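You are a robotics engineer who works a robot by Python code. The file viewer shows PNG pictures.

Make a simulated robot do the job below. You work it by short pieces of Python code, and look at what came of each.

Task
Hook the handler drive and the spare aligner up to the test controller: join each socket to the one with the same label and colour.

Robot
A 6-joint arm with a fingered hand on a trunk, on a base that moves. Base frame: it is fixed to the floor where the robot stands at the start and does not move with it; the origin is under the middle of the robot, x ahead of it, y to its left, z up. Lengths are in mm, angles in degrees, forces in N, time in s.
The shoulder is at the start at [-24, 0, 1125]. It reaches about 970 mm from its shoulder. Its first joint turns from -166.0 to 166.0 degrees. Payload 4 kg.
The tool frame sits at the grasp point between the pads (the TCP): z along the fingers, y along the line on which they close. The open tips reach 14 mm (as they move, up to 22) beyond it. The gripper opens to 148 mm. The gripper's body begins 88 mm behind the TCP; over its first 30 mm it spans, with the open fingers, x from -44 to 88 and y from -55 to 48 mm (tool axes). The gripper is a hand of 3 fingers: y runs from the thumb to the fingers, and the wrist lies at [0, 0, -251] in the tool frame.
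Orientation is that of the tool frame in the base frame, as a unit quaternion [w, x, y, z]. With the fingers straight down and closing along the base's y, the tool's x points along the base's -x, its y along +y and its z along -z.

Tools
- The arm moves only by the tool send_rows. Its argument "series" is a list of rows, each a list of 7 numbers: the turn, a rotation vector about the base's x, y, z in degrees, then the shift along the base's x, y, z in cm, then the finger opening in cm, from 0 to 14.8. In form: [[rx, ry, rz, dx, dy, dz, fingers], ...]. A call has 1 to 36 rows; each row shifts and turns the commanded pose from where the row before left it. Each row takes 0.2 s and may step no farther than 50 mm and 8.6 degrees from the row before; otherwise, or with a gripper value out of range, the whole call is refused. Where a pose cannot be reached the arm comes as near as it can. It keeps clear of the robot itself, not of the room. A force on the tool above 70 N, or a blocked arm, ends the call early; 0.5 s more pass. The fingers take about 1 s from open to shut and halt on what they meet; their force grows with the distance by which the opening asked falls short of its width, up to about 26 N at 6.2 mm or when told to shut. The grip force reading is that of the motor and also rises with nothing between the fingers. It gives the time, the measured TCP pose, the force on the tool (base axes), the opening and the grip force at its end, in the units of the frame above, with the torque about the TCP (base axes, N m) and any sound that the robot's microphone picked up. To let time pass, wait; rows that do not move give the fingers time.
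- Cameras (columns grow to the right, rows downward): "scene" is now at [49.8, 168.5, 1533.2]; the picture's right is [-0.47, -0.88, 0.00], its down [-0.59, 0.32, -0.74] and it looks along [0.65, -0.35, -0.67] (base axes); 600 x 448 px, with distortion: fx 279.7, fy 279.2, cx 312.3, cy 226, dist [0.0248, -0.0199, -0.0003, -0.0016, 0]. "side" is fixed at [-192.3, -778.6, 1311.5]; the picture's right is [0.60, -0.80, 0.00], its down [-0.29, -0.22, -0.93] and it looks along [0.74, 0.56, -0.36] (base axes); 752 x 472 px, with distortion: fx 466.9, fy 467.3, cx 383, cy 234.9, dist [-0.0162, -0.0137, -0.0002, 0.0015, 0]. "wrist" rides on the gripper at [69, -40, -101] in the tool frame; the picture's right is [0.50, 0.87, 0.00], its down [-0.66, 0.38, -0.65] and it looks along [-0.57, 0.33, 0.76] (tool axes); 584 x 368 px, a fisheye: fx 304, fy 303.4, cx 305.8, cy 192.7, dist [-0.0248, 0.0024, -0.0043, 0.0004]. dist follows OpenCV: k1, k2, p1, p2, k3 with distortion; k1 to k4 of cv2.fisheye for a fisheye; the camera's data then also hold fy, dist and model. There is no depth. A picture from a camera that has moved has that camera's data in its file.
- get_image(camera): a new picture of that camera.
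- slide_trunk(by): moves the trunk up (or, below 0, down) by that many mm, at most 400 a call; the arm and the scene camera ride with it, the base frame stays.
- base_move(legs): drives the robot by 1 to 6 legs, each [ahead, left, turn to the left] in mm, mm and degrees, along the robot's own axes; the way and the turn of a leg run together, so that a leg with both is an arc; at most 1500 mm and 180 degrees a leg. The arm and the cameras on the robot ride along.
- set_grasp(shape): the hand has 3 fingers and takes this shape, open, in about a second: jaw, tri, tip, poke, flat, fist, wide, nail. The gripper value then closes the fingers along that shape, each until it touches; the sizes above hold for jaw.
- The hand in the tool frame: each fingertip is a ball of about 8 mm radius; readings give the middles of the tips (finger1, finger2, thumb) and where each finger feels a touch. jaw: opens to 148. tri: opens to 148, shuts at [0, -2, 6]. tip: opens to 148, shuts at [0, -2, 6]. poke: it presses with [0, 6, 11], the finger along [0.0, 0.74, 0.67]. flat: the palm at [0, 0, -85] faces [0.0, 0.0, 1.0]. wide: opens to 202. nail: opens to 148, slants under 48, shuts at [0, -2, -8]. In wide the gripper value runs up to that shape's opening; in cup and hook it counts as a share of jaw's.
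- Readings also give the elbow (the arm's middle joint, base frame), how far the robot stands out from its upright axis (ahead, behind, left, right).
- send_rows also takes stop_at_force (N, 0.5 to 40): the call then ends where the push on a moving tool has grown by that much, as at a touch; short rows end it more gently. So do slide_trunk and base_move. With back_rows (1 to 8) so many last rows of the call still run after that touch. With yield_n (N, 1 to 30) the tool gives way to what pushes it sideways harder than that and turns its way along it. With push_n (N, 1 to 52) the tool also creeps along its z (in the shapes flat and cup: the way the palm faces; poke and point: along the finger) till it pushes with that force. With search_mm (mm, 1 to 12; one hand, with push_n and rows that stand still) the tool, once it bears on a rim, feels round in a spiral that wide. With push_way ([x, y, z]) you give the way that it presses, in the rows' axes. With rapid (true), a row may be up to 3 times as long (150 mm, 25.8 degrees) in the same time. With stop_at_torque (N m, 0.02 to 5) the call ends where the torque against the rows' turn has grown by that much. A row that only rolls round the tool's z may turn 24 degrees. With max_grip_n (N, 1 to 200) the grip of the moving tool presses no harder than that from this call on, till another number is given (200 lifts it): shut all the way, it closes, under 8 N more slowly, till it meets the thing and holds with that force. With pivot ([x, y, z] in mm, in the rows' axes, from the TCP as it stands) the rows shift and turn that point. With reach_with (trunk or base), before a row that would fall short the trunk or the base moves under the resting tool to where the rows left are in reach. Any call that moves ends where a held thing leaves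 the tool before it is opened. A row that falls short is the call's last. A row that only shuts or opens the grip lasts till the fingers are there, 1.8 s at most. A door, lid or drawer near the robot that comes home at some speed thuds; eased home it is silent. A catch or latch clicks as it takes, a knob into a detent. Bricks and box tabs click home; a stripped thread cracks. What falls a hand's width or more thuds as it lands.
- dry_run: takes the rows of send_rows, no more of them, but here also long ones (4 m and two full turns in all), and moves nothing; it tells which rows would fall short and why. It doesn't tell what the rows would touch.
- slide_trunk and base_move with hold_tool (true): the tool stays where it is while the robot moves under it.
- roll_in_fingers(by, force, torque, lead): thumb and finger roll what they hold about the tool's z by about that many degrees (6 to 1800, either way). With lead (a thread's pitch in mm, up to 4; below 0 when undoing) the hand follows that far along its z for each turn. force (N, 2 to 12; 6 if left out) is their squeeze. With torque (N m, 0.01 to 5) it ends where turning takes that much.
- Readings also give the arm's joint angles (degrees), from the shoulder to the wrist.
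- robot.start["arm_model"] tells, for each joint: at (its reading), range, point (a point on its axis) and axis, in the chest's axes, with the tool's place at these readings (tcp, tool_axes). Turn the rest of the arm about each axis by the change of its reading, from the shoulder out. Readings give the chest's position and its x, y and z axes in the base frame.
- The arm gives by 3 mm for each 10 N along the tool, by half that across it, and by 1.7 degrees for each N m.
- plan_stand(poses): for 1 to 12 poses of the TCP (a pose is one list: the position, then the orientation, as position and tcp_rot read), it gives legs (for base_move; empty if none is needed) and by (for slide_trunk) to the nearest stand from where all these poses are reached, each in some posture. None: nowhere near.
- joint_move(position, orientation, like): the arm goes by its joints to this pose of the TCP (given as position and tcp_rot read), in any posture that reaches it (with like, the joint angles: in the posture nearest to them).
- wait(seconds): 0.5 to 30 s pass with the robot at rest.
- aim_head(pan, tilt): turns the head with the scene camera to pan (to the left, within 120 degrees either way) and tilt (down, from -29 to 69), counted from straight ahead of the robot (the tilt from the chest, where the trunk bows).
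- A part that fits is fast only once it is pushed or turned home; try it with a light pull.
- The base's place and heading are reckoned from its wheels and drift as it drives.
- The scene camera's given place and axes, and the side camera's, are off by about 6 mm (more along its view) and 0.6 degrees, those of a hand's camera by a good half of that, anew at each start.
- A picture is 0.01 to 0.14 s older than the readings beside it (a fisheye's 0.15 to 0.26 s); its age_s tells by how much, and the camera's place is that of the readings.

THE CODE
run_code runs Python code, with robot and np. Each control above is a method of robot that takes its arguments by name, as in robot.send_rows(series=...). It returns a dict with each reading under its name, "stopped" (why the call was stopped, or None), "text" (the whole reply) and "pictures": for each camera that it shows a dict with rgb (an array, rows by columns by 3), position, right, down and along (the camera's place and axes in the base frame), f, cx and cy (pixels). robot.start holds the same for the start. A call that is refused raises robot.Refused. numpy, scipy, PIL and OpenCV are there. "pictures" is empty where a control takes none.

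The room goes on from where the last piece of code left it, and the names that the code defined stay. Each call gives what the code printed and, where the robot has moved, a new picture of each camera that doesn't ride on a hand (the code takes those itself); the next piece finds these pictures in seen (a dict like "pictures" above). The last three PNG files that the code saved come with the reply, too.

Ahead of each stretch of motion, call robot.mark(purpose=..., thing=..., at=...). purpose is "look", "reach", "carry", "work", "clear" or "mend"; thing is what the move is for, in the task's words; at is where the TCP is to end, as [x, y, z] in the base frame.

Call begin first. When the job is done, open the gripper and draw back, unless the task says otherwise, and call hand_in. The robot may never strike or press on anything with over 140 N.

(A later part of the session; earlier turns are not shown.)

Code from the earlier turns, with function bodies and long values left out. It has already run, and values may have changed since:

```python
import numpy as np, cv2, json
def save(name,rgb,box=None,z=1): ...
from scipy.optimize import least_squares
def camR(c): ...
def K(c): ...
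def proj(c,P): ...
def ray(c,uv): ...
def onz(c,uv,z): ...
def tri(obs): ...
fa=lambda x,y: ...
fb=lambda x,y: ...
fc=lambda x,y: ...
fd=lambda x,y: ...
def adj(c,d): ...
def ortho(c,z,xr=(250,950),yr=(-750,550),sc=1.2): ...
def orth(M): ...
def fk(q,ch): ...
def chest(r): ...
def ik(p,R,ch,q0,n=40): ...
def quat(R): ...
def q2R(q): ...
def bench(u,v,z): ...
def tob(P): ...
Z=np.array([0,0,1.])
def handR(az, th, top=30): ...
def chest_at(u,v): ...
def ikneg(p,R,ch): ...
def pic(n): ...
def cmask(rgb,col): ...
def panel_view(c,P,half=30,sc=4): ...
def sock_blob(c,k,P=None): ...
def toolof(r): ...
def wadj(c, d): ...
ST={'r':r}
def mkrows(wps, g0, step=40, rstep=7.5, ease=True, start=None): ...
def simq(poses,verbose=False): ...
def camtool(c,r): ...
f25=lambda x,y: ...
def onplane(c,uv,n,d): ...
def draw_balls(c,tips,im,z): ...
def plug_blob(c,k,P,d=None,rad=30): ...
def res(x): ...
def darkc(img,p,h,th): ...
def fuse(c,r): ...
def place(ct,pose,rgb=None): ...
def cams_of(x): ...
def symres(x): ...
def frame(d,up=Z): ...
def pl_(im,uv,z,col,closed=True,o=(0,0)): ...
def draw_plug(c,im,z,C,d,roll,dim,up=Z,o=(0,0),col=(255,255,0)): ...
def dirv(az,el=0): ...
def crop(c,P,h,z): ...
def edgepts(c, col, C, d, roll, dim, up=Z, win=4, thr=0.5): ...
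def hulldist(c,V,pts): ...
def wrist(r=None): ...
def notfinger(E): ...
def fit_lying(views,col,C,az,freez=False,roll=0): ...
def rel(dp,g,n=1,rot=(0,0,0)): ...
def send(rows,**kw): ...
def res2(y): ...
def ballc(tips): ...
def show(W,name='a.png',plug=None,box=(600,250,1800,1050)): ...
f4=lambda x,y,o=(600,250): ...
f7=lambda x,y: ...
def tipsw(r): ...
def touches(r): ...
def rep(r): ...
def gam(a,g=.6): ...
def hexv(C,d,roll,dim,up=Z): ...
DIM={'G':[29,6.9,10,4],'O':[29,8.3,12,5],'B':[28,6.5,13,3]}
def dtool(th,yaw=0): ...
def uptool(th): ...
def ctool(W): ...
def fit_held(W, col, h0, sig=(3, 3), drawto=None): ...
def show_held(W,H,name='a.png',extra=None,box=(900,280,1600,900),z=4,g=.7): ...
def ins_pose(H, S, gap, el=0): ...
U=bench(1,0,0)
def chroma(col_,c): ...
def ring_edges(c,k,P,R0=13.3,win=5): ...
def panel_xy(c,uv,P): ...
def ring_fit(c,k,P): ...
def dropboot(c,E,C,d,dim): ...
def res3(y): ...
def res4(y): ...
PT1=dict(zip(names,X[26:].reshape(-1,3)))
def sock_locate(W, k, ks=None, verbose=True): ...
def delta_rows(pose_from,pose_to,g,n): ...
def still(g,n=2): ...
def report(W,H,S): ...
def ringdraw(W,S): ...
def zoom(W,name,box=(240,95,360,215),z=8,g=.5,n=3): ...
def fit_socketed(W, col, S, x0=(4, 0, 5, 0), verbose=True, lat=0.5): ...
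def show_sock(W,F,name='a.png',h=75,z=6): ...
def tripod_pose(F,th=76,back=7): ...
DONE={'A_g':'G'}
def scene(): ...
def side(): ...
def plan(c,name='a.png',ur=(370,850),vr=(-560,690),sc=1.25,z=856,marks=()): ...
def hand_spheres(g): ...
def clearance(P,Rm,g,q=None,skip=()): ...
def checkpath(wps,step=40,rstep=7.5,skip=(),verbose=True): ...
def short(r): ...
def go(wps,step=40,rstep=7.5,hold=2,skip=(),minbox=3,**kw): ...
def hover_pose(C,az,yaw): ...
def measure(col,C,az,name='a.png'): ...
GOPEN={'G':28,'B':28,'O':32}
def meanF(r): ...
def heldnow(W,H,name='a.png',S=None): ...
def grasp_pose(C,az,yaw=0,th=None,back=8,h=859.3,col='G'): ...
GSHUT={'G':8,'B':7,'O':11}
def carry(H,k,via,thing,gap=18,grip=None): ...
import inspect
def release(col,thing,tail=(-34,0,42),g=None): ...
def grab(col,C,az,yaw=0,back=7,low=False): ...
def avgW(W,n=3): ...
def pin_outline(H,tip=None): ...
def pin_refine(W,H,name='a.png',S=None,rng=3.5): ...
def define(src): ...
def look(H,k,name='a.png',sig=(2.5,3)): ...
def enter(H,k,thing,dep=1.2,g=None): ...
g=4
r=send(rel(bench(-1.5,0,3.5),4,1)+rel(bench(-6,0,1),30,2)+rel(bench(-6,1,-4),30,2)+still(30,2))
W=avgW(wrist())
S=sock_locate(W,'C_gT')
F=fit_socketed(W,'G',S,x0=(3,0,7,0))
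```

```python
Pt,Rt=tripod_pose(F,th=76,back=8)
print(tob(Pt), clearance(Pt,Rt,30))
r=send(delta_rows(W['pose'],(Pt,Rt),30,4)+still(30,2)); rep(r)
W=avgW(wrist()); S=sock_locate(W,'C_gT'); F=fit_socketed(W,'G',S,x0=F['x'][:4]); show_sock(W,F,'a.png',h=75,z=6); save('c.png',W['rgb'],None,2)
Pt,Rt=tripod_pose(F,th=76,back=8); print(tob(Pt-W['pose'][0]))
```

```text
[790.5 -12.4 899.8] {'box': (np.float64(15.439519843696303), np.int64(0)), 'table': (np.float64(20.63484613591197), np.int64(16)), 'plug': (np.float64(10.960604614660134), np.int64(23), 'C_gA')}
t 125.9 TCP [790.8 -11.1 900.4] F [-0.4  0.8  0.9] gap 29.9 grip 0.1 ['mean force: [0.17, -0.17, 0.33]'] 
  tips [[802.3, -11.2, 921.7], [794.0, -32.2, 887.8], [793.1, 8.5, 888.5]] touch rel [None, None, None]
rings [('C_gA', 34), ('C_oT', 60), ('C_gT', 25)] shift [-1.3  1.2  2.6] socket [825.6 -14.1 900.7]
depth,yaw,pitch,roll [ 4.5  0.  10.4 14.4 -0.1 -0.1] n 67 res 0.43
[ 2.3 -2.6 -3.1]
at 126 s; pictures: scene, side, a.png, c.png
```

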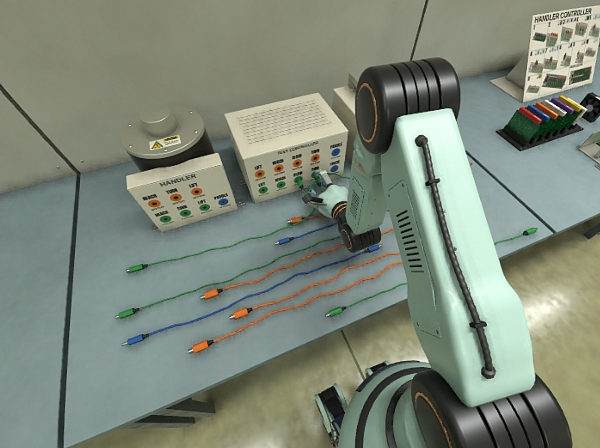

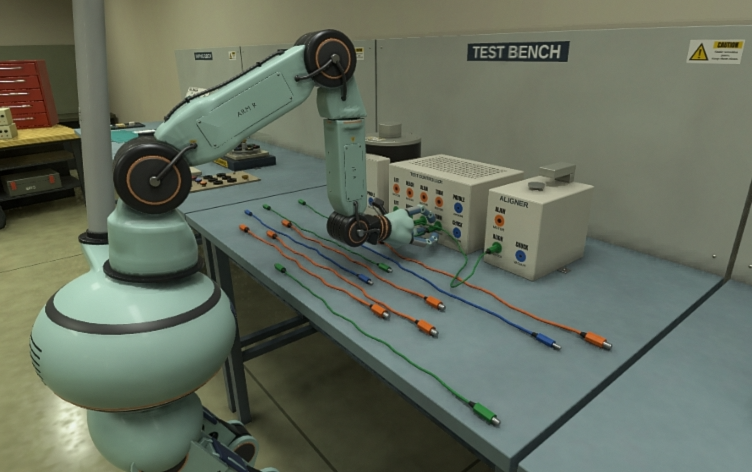

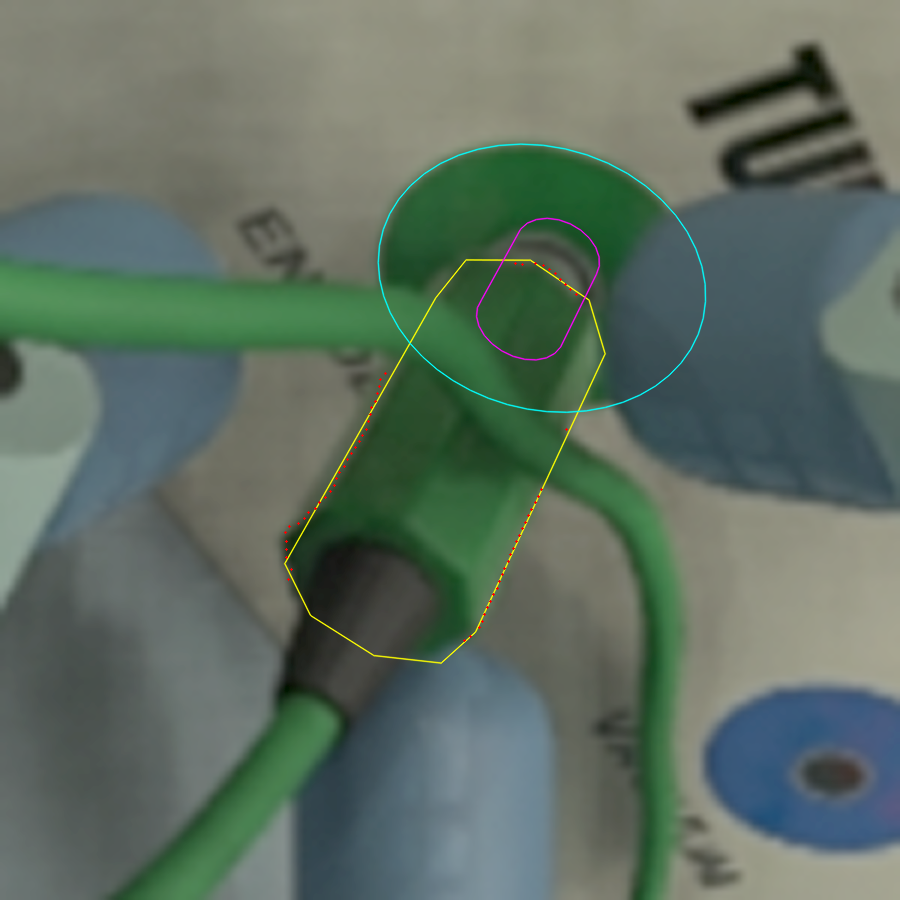

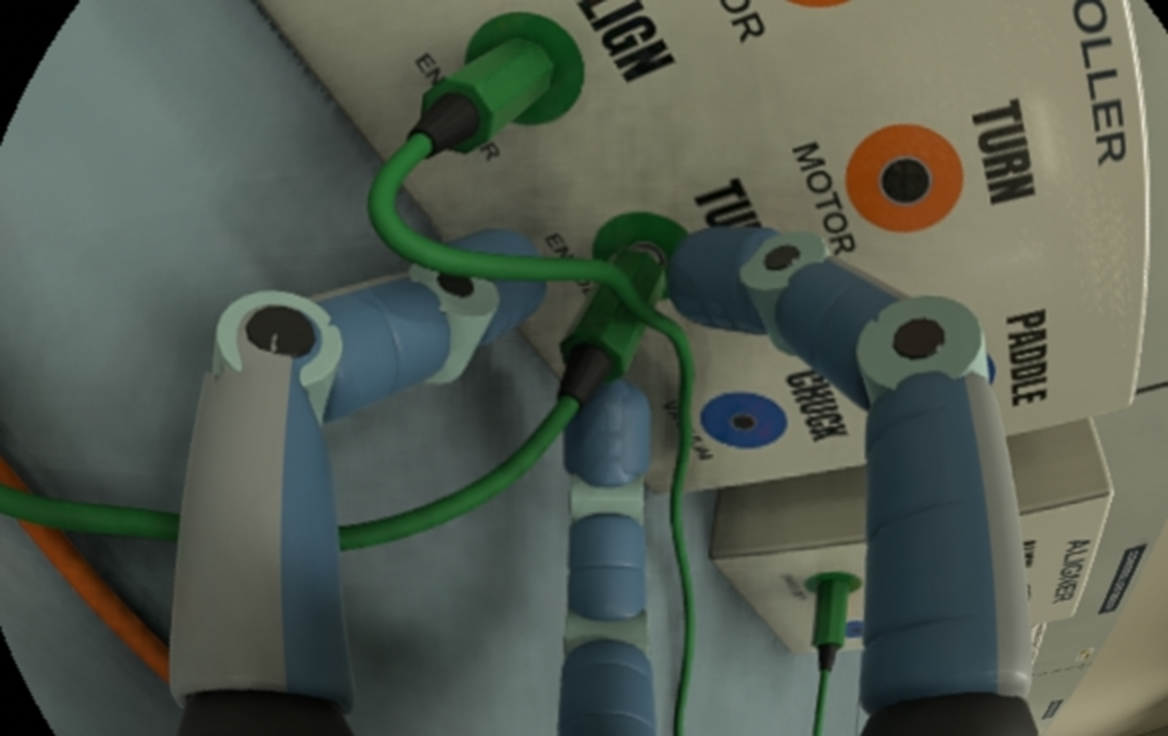

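```python
r=send(rel(bench(.3,-1.3,-1.2),0,1)+still(0,4),max_grip_n=5); rep(r); print('F',tob(meanF(r)))
W=avgW(wrist()); zoom(W,'b.png',(220,100,380,230),6,.55)
```

```text
t 127.2 TCP [790.5 -11.8 897.8] F [0.1 0.2 0.9] gap 8.6 grip 4.8 ['mean force: [-0.33, -0.05, 0.75]'] 
  tips [[800.6, -11.8, 909.5], [795.3, -23.3, 889.0], [794.9, -0.9, 890.2]] touch rel [[1.2, -0.8, -4.0], [-0.2, 5.3, 3.6], [-1.1, -4.8, 2.0]]
F [-0.3 -0.1  0.8]
at 127 s; pictures: scene, side, b.png
```

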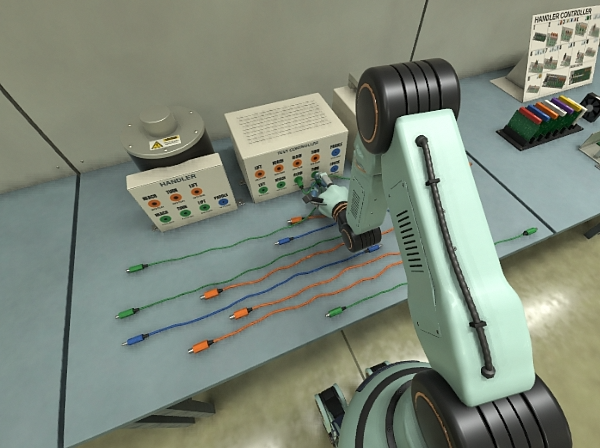

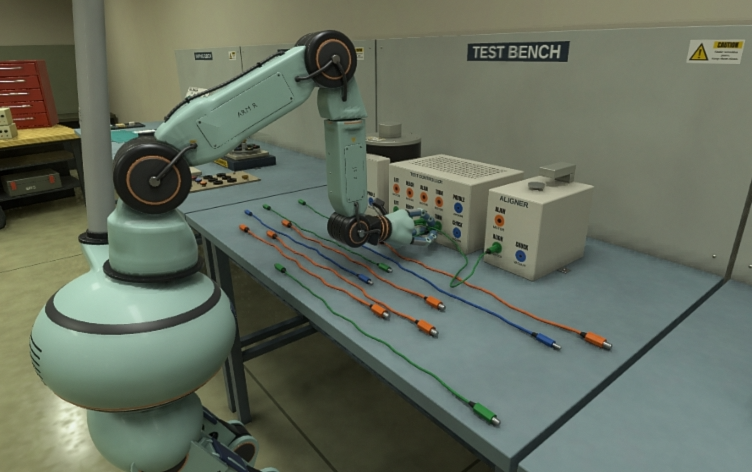

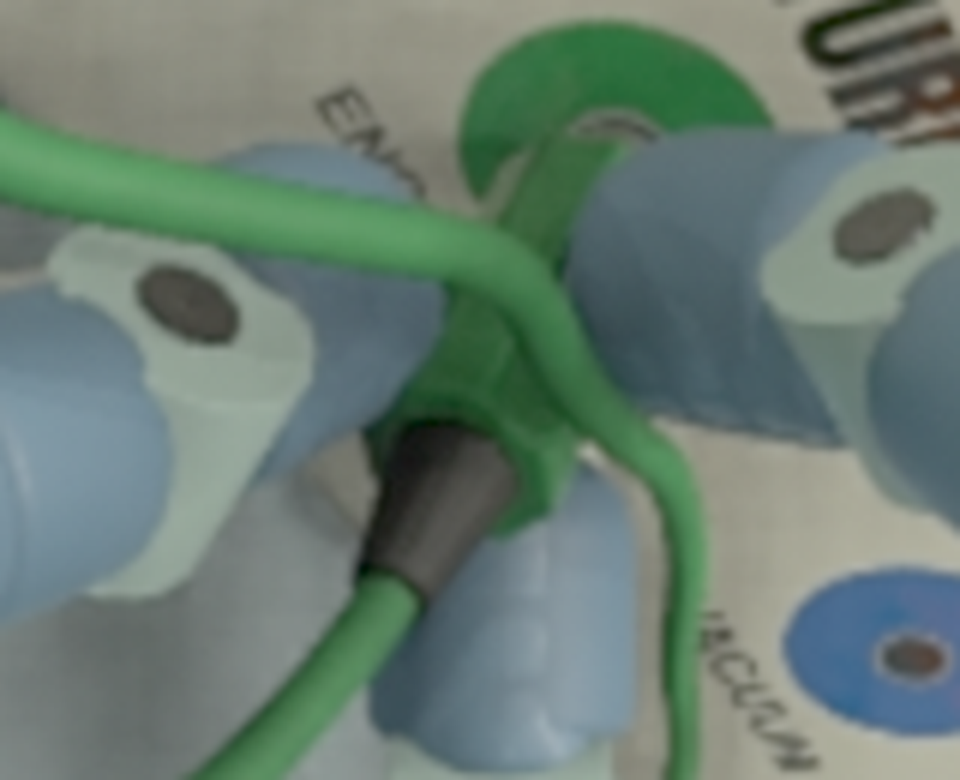

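```python
robot.mark(purpose='work',thing='green TURN lead, controller end',at=[float(a) for a in bench(799,-12,900)])
def heard(r): return [l for l in r['text'].split('\n') if l.startswith('heard')]
r=send(rel(bench(1,-.3,1.8),0,1)+rel(bench(12.5,0,-.8),0,6)+still(0,2),max_grip_n=18); rep(r); print('F',tob(meanF(r)))
W=avgW(wrist()); zoom(W,'b.png',(220,100,380,230),6,.55)
```

```text
t 129.1 TCP [794.6 -11.7 899.1] F [-20.8  -0.8   4.6] gap 8.6 grip 18.4 ['mean force: [-20.12, 4.86, 4.26]'] 
  tips [[802.9, -10.5, 907.9], [798.2, -21.8, 890.3], [798.9, -0.8, 891.6]] touch rel [[2.0, -2.9, -4.0], [1.0, 4.0, 1.4], [-0.6, -4.7, 1.9]]
F [-20.7  -0.1   4.3]
at 129 s; pictures: scene, side, b.png
```

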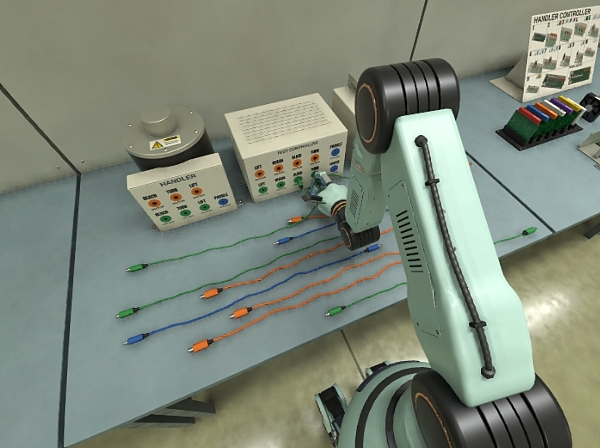

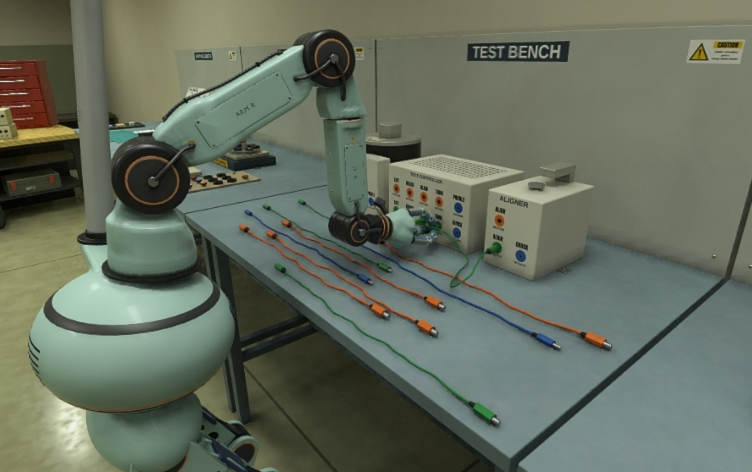

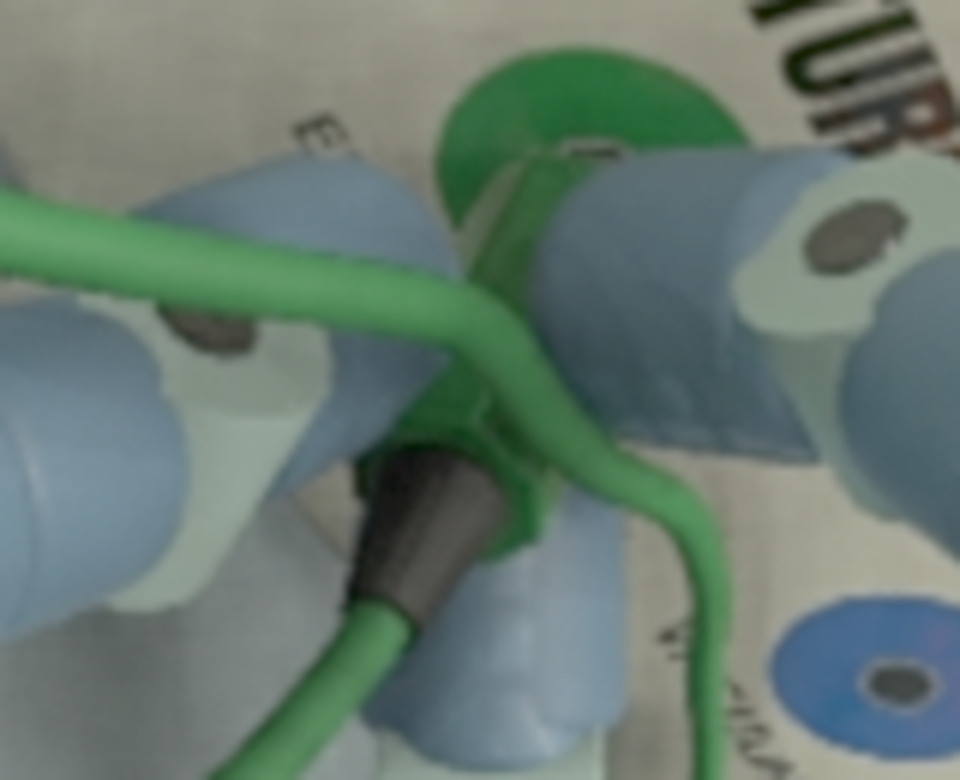

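```python
r=send(rel(bench(-2,0,2.5),0,2)+rel(bench(1,0,2.5),0,2)+still(0,2)); rep(r); print('F',tob(meanF(r)))
W=avgW(wrist()); zoom(W,'b.png',(220,100,380,230),6,.55)
```

```text
t 130.4 TCP [797.8 -11.9 901.7] F [-11.5   0.9  -2.1] gap 8.6 grip 17.7 ['mean force: [-10.56, 2.85, -1.58]', 'heard: snap'] 
  tips [[806.2, -10.6, 910.5], [801.6, -22.0, 892.5], [802.1, -0.9, 894.2]] touch rel [[0.7, -1.6, -4.2], [0.8, 3.6, 2.4], [-0.2, -4.6, 1.3]]
F [-10.9   0.2  -1.6]
at 130 s; pictures: scene, side, b.png
```

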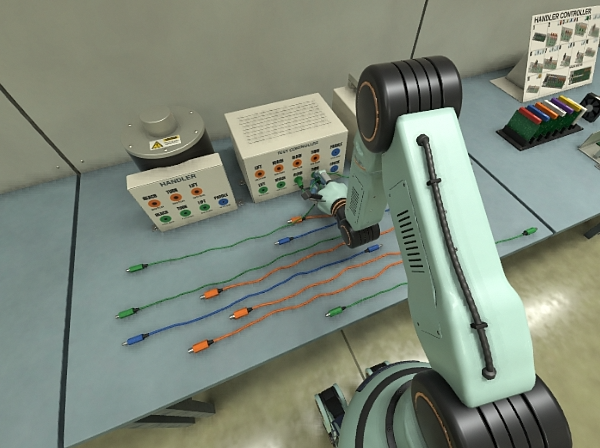

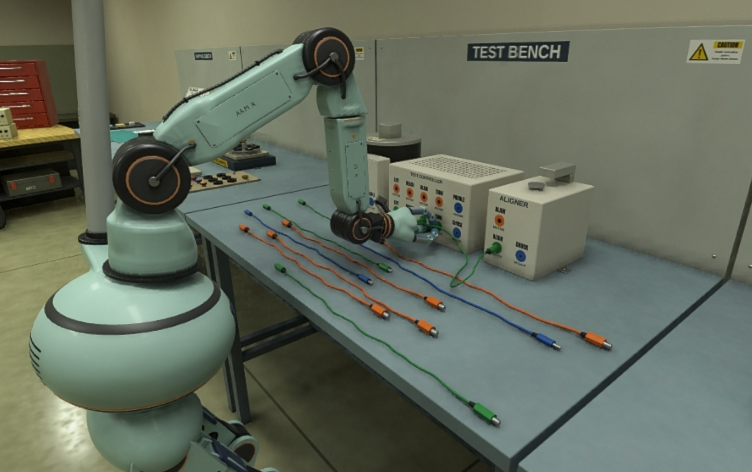

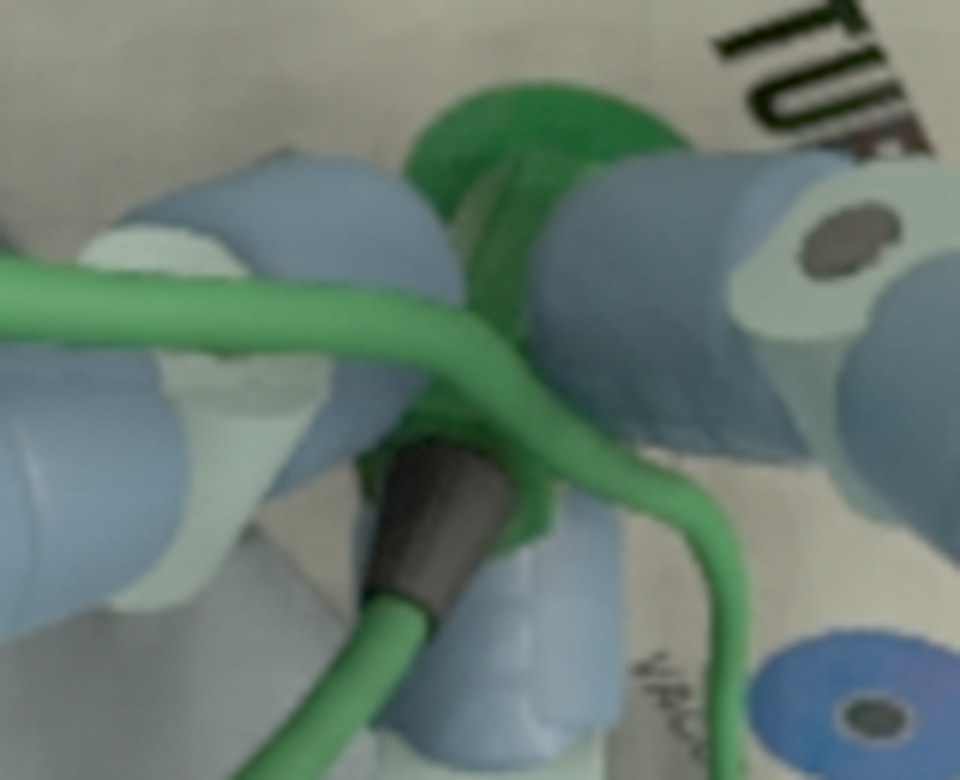

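```python
DONE['C_gT']='G'
sc_=scene(); sc_['rgb']=np.mean([sc_['rgb']]+[pic('scene')['rgb'] for _ in range(3)],0).round().astype(np.uint8)
plan(sc_,'a.png',(370,850),(-200,690),1.3)
```

```text
at 130 s; pictures: a.png
```

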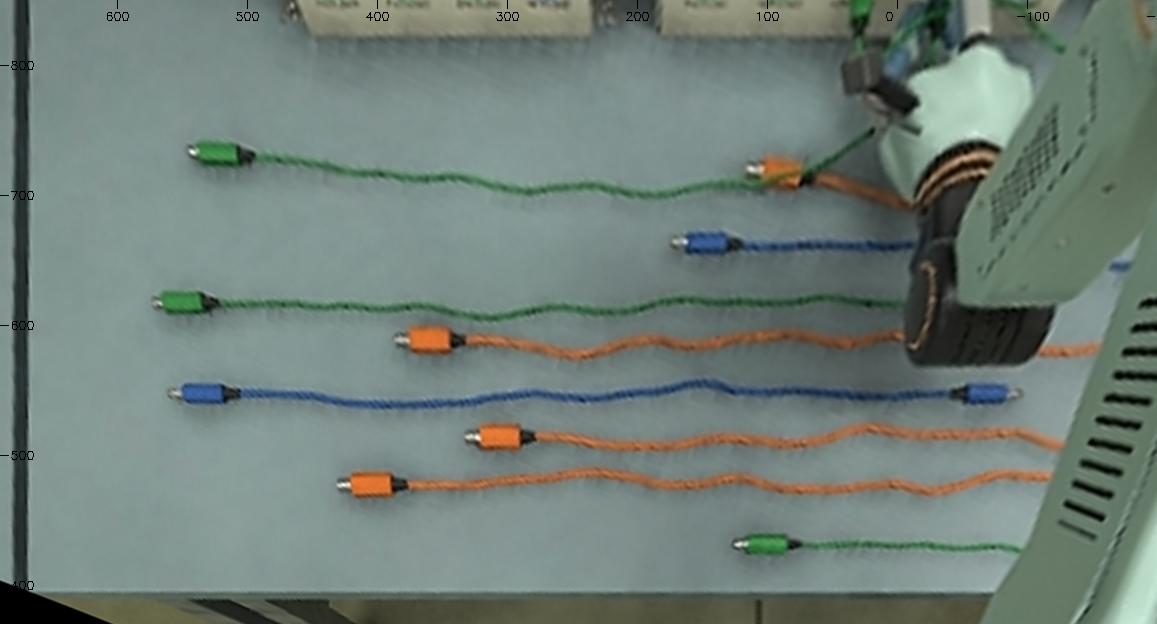

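```python
def letgo(col,thing,g=None):
    r=ST['r']; F=tob(meanF(r)); g=g or GOPEN[col]; p0,R0=toolof(r)
    un=bench(float(np.clip(F[0]*.62,-12,0)),float(np.clip(F[1]*.5,-2,2)),float(np.clip(F[2]*.5,-3,3)))
    robot.mark(purpose='clear',thing=thing,at=[float(a) for a in p0-U*40])
    return send(rel(un,0,1)+rel(-U*2,g,2)+rel(-U*14,g,1))
p,res,n=fit_lying([sc_],'B',PT1['B1L'],90); print(tob(p[:3]),p[3],res,n)
C=p[:3]; az=90
r=letgo('G','green TURN lead')
ph,Rh=hover_pose(C,az,0)
robot.mark(purpose='reach',thing='blue CHUCK lead, controller end',at=[float(a) for a in grasp_pose(C,az,col='B')[0]])
r=go([(bench(725,-10,912),handR(0,66),28),(bench(680,40,935),handR(40,55),28),(ph,Rh,28)],step=36,rstep=8)
C2,az2=measure('B',C,az); save('c.png',ST['W']['rgb'],None,2)
```

```text
[663.7 138.2 856.5] 89.65755497949833 0.12561018011922442 [14]
t 131.7 TCP [780.1 -12.4 903.6] F [ 0.6  0.  -0.4] gap 29.4 grip 0.1 [] 
14 rows {'box': (48.3, 'row', 0, np.int64(0)), 'table': (14.4, 'row', 13, np.int64(10)), 'plug': (16.6, 'row', 0, np.int64(10), 'C_gT')} J4 -119.0 -11.0 J5 -53.0 J6 61.0 86.0 maxstep 12.0
t 135.2 TCP [662.6 110.5 885.4] F [ 0.2  0.6 -0.1] gap 27.9 grip 0.0 ['mean force: [-0.1, -0.14, 0.24]'] 
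plug [662.9 146.7 856.5] 86.6 moved [-0.8  8.5 -0. ] n 53 res 0.43
at 135 s; pictures: scene, side, a.png, c.png
```

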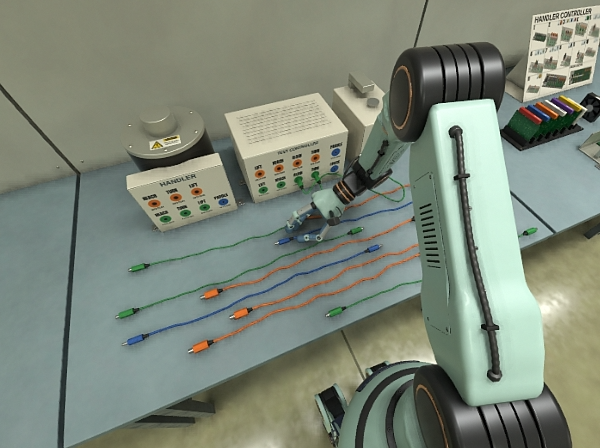

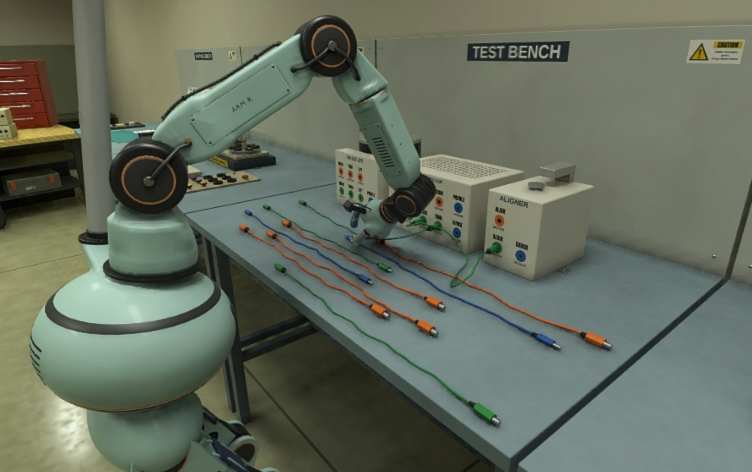

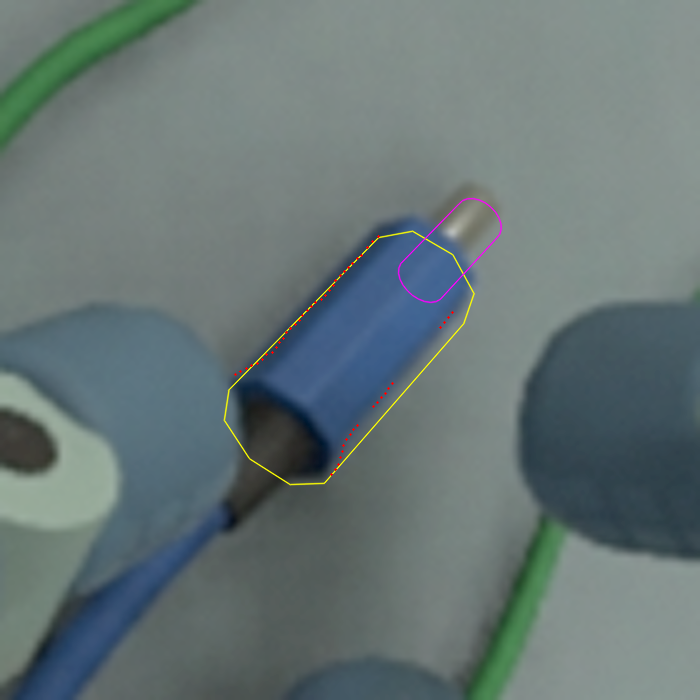

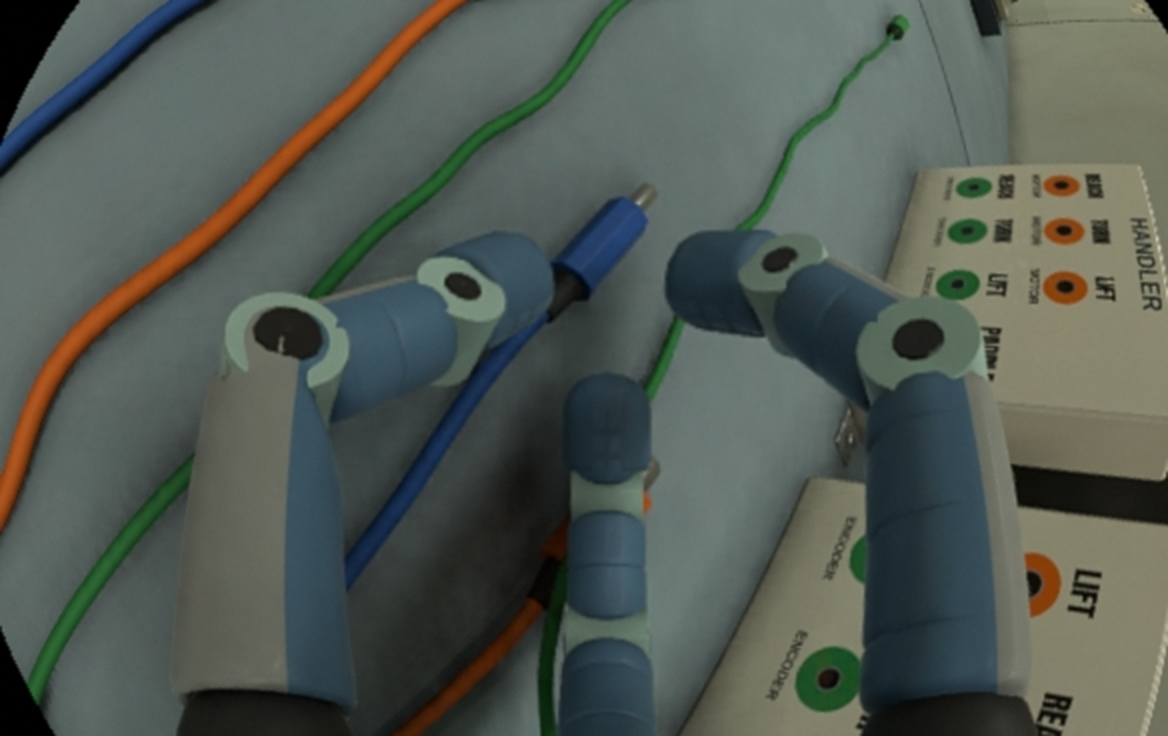

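```python
W=avgW(wrist())
E=edgepts(W,'B',C2,dirv(az2),0,DIM['B'],win=5); print(len(E)); print(np.round(E[::6]))
zoom(W,'a.png',(265,80,345,170),11,.7)
```

```text
92
[[321. 114.  98. 112. 114.]
 [317. 119.  93. 105. 109.]
 [313. 124.  79.  92.  96.]
 [308. 130.  76.  88.  91.]
 [304. 135.  68.  80.  84.]
 [299. 141.  59.  71.  76.]
 [296. 148.  56.  66.  69.]
 [278. 128.  57.  67.  69.]
 [284. 124.  59.  68.  72.]
 [289. 118.  61.  70.  73.]
 [294. 113.  64.  73.  75.]
 [298. 108.  66.  75.  77.]
 [304. 103.  76.  87.  89.]
 [313.  99.  75.  85.  88.]
 [319. 103. 122. 126. 120.]
 [323. 112.  91. 106. 115.]]
at 135 s; pictures: a.png
```

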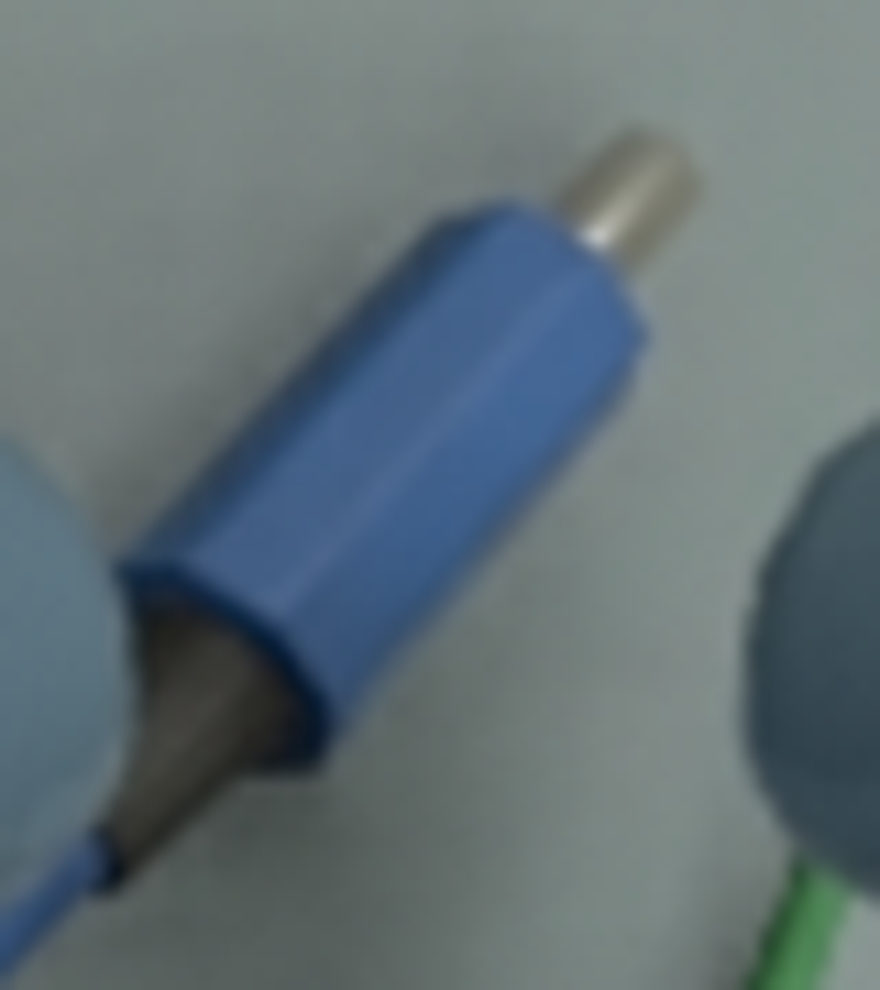

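```python
rear=np.array([(118,568),(185,566),(272,612),(330,705),(322,768)])/11+[265,80]-.5
front=np.array([(440,218),(510,200),(595,245),(648,332),(630,395)])/11+[265,80]-.5
idx=[7,0,1,2,3]
def f(p):
    C=bench(p[0],p[1],850.6+p[5]); Vx=hexv(C,dirv(p[2]),p[3],[p[4],p[5]]); return np.r_[(proj(W,Vx[idx])-rear).ravel(),(proj(W,Vx[8:][idx])-front).ravel()]
so=least_squares(f,[663,147,87,0,28.3,6.2]); print(so.x,so.fun.round(1)); p=so.x
C2=bench(p[0],p[1],850.6+p[5]); az2=p[2]
for pl,pr in((11,3),(12,2.9),(13,3)):
    dim=[p[4],p[5],pl,pr]; d=dirv(az2); a=np.cross(Z,d); an=np.linspace(0,2*np.pi,60); ring=pr*(np.cos(an)[:,None]*a+np.sin(an)[:,None]*Z)
    uv=(proj(W,C2+ring+d*(p[4]/2+pl))-[265,80]+.5)*11; print(pl,uv[np.argmax(uv@[.66,-.75])].round(),uv[np.argmax(uv@[.75,.66])].round(),uv[np.argmin(uv@[.75,.66])].round())
```

```text
[662.  147.7  88.3  -1.5  29.    6.1] [-0.6  0.5 -0.3 -0.3  0.4  0.4  0.4 -0.3 -0.  -0.3  0.  -0.   0.1  0.2  0.3  0.3 -0.1 -0.2 -0.2 -0.1]
11 [664. 160.] [682. 226.] [595. 153.]
12 [673. 150.] [690. 215.] [606. 145.]
13 [683. 139.] [700. 206.] [614. 133.]
at 135 s; pictures: none, as the robot has not moved
```

```python
DIM['B']=[29.0,6.1,13,3]
src=inspect.getsource(grab).replace("def grab(col,C,az,yaw=0,back=7,low=False):","def grab(col,C,az,yaw=0,back=7,low=False,pre=3.3):").replace("(3.3-Fz)/1.7,-3.6,1)","(pre-Fz)/1.7,-4.6,1)")
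if 'pre=' not in src: raise SystemExit
define(src)
ST['pose']=W['pose']
H=grab('B',C2,az2,0,pre=5)
```

```text
t 136.6 TCP [661.6 140.2 870.6] F [-0.9 -1.   3.4] gap 28.7 grip 0.0 ['mean force: [-1.32, 0.78, 3.51]'] 
  tips [[661.7, 157.8, 885.3], [680.4, 138.6, 858.6], [643.0, 139.5, 860.2]] touch rel [None, None, [1.0, 4.1, -10.5]]
t 137.7 TCP [662.6 138.3 868.2] F [-1.4 -0.5  1.9] gap 17.4 grip 2.7 ['mean force: [-0.73, 0.29, 2.0]'] 
  tips [[662.9, 148.9, 875.8], [675.5, 138.2, 859.4], [649.3, 138.8, 858.6]] touch rel [None, [-6.4, -0.7, -0.3], [3.7, 2.0, -4.3]]
held [11.6  0.  -4.4 55.9 -2.3 -1.1] n 39 res 0.29
at 138 s; pictures: scene, side, a.png, c.png
```

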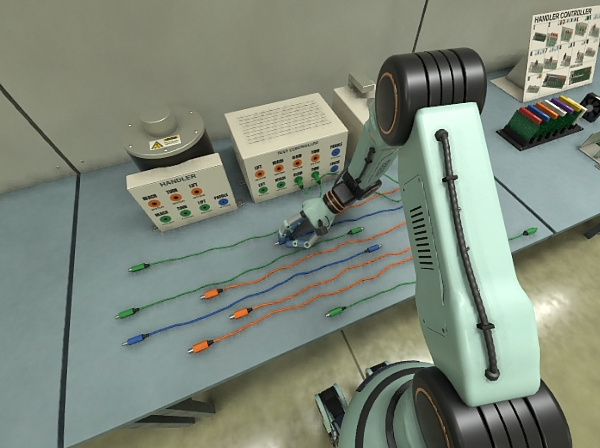

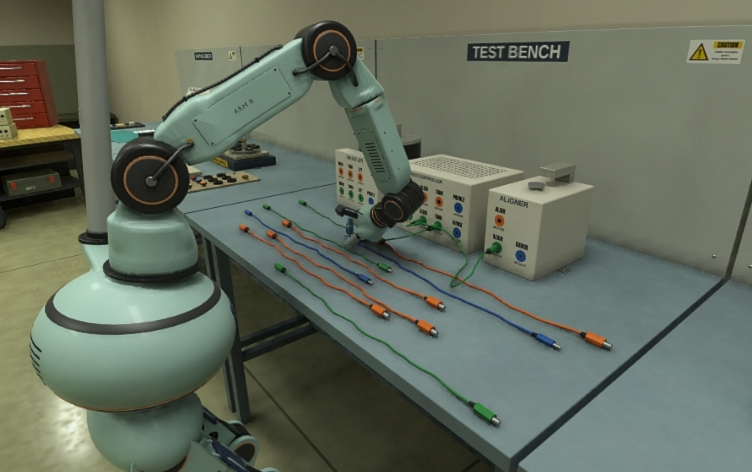

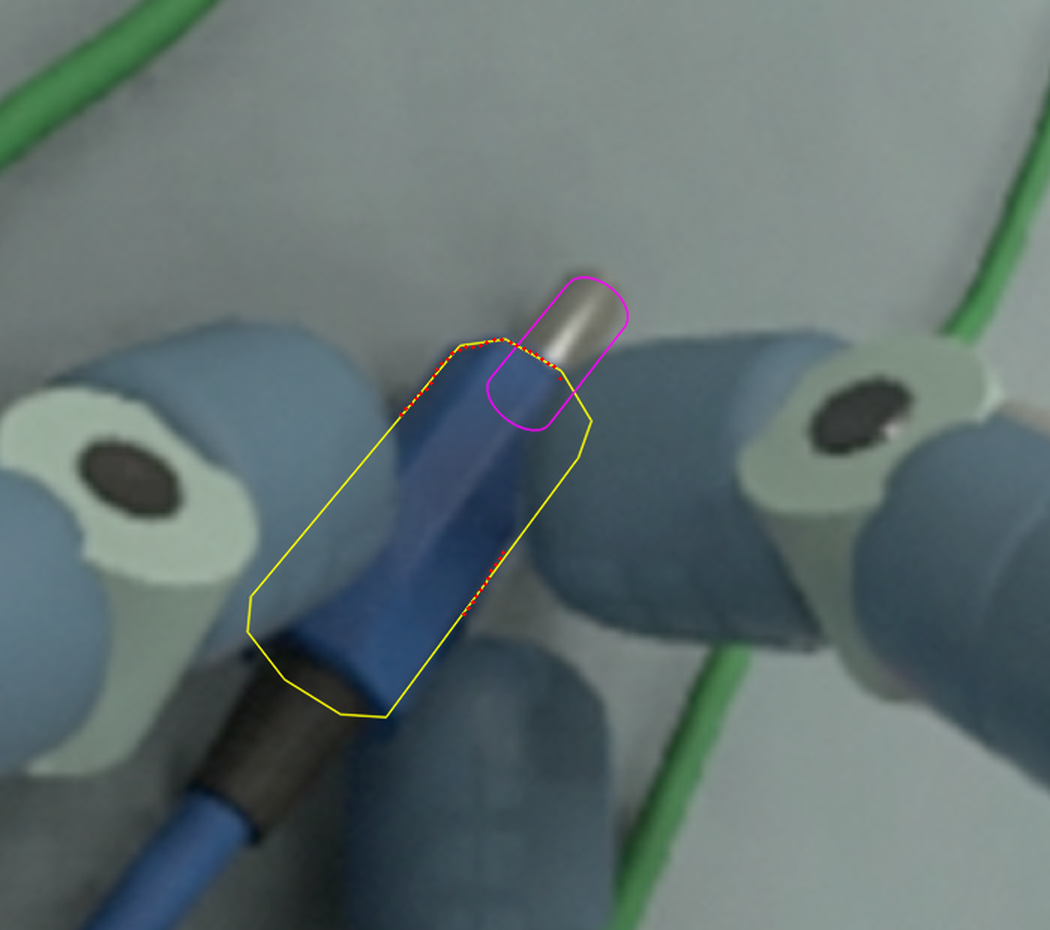

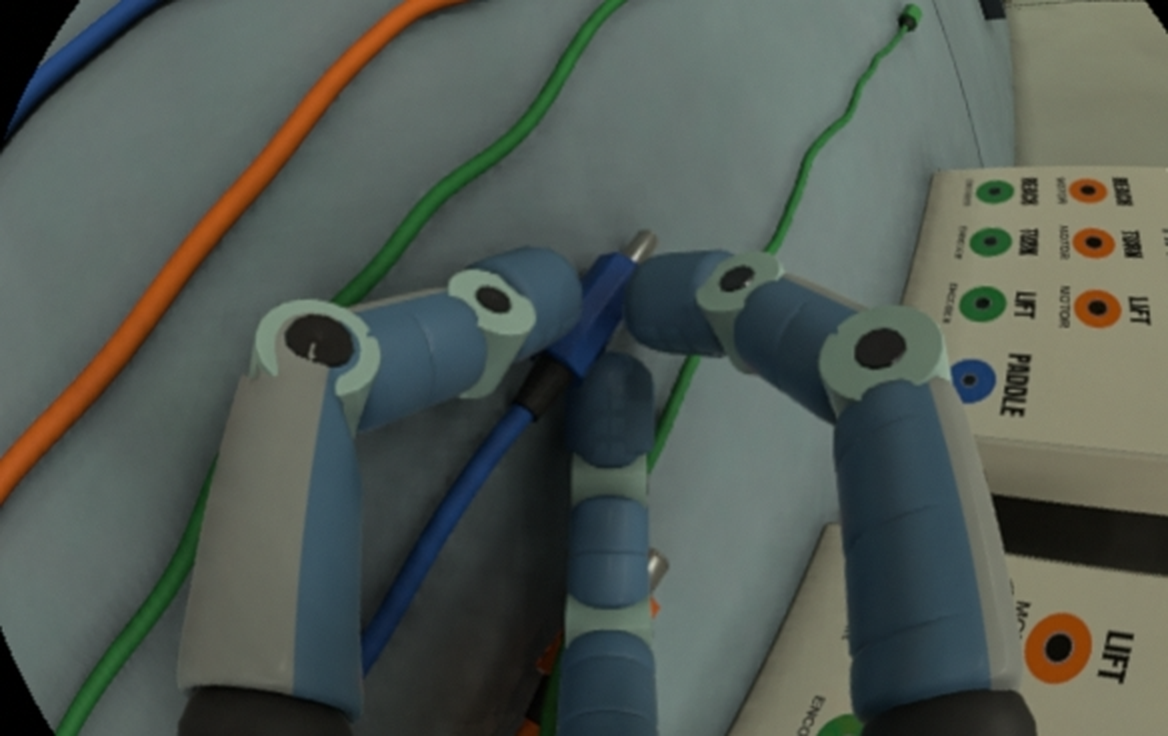

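```python
def carry(H,k,via,thing,gap=16,grip=4,lift=22):
    g=GSHUT[H['col']]; pp,Rp=ins_pose(H,PT1[k]+bench(-.5,1,1.5),gap); p0,R0=toolof(ST['r'])
    robot.mark(purpose='carry',thing=thing,at=[float(a) for a in ins_pose(H,PT1[k],-3)[0]])
    r=go([(p0+Z*lift,R0,g)]+[(P,Rm,g) for P,Rm in via]+[(pp,Rp,g)],step=32,rstep=7,max_grip_n=grip); rep(r)
    H,S=look(H,k); save('c.png',ST['W']['rgb'],None,2); show_held(ST['W'],H,'b.png',ringdraw(ST['W'],S)); return H,S
H=fit_held(wrist(),'B',[9.5,0,-2.3,55,0,0],sig=(1,2))
H,S=carry(H,'C_bC',[(bench(675,60,925),handR(60,55)),(bench(715,-60,925),handR(15,55))],'blue CHUCK lead, controller end')
```

```text
held [11.3  0.  -4.3 55.1 -1.7  0.6] n 39 res 0.3
15 rows {'box': (34.4, 'row', 14, np.int64(0)), 'table': (18.1, 'row', 0, np.int64(10)), 'plug': (36.5, 'row', 14, np.int64(23), 'C_gT')} J4 -115.0 -29.0 J5 -42.0 J6 72.0 85.0 maxstep 10.0
t 141.2 TCP [770.6 -77.7 913.9] F [ 0.3 -0.4  0. ] gap 16.3 grip 3.0 ['mean force: [0.17, -0.47, -0.14]'] 
  tips [[780.1, -76.7, 920.7], [771.3, -90.5, 906.1], [770.3, -64.5, 904.1]] touch rel [None, [-0.1, 6.5, -1.0], [0.1, -7.0, 0.7]]
rings [('C_bP', 59), ('C_bC', 20)] shift [-0.7  0.5  2.4] socket [826.3 -79.9 900.5]
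held [13.1 -0.  -3.2 54.3 -3.5 -1.6] n 23 res 0.27
tip-socket [-14.7   0.1   1.7] axis [57.3 -1.6  0.9]
pin shift px 2.75 -3.5 score 3.66
tip-socket [-13.    0.9   2.9] axis [57.3 -1.6  0.9]
at 141 s; pictures: scene, side, a.png, c.png, b.png
```

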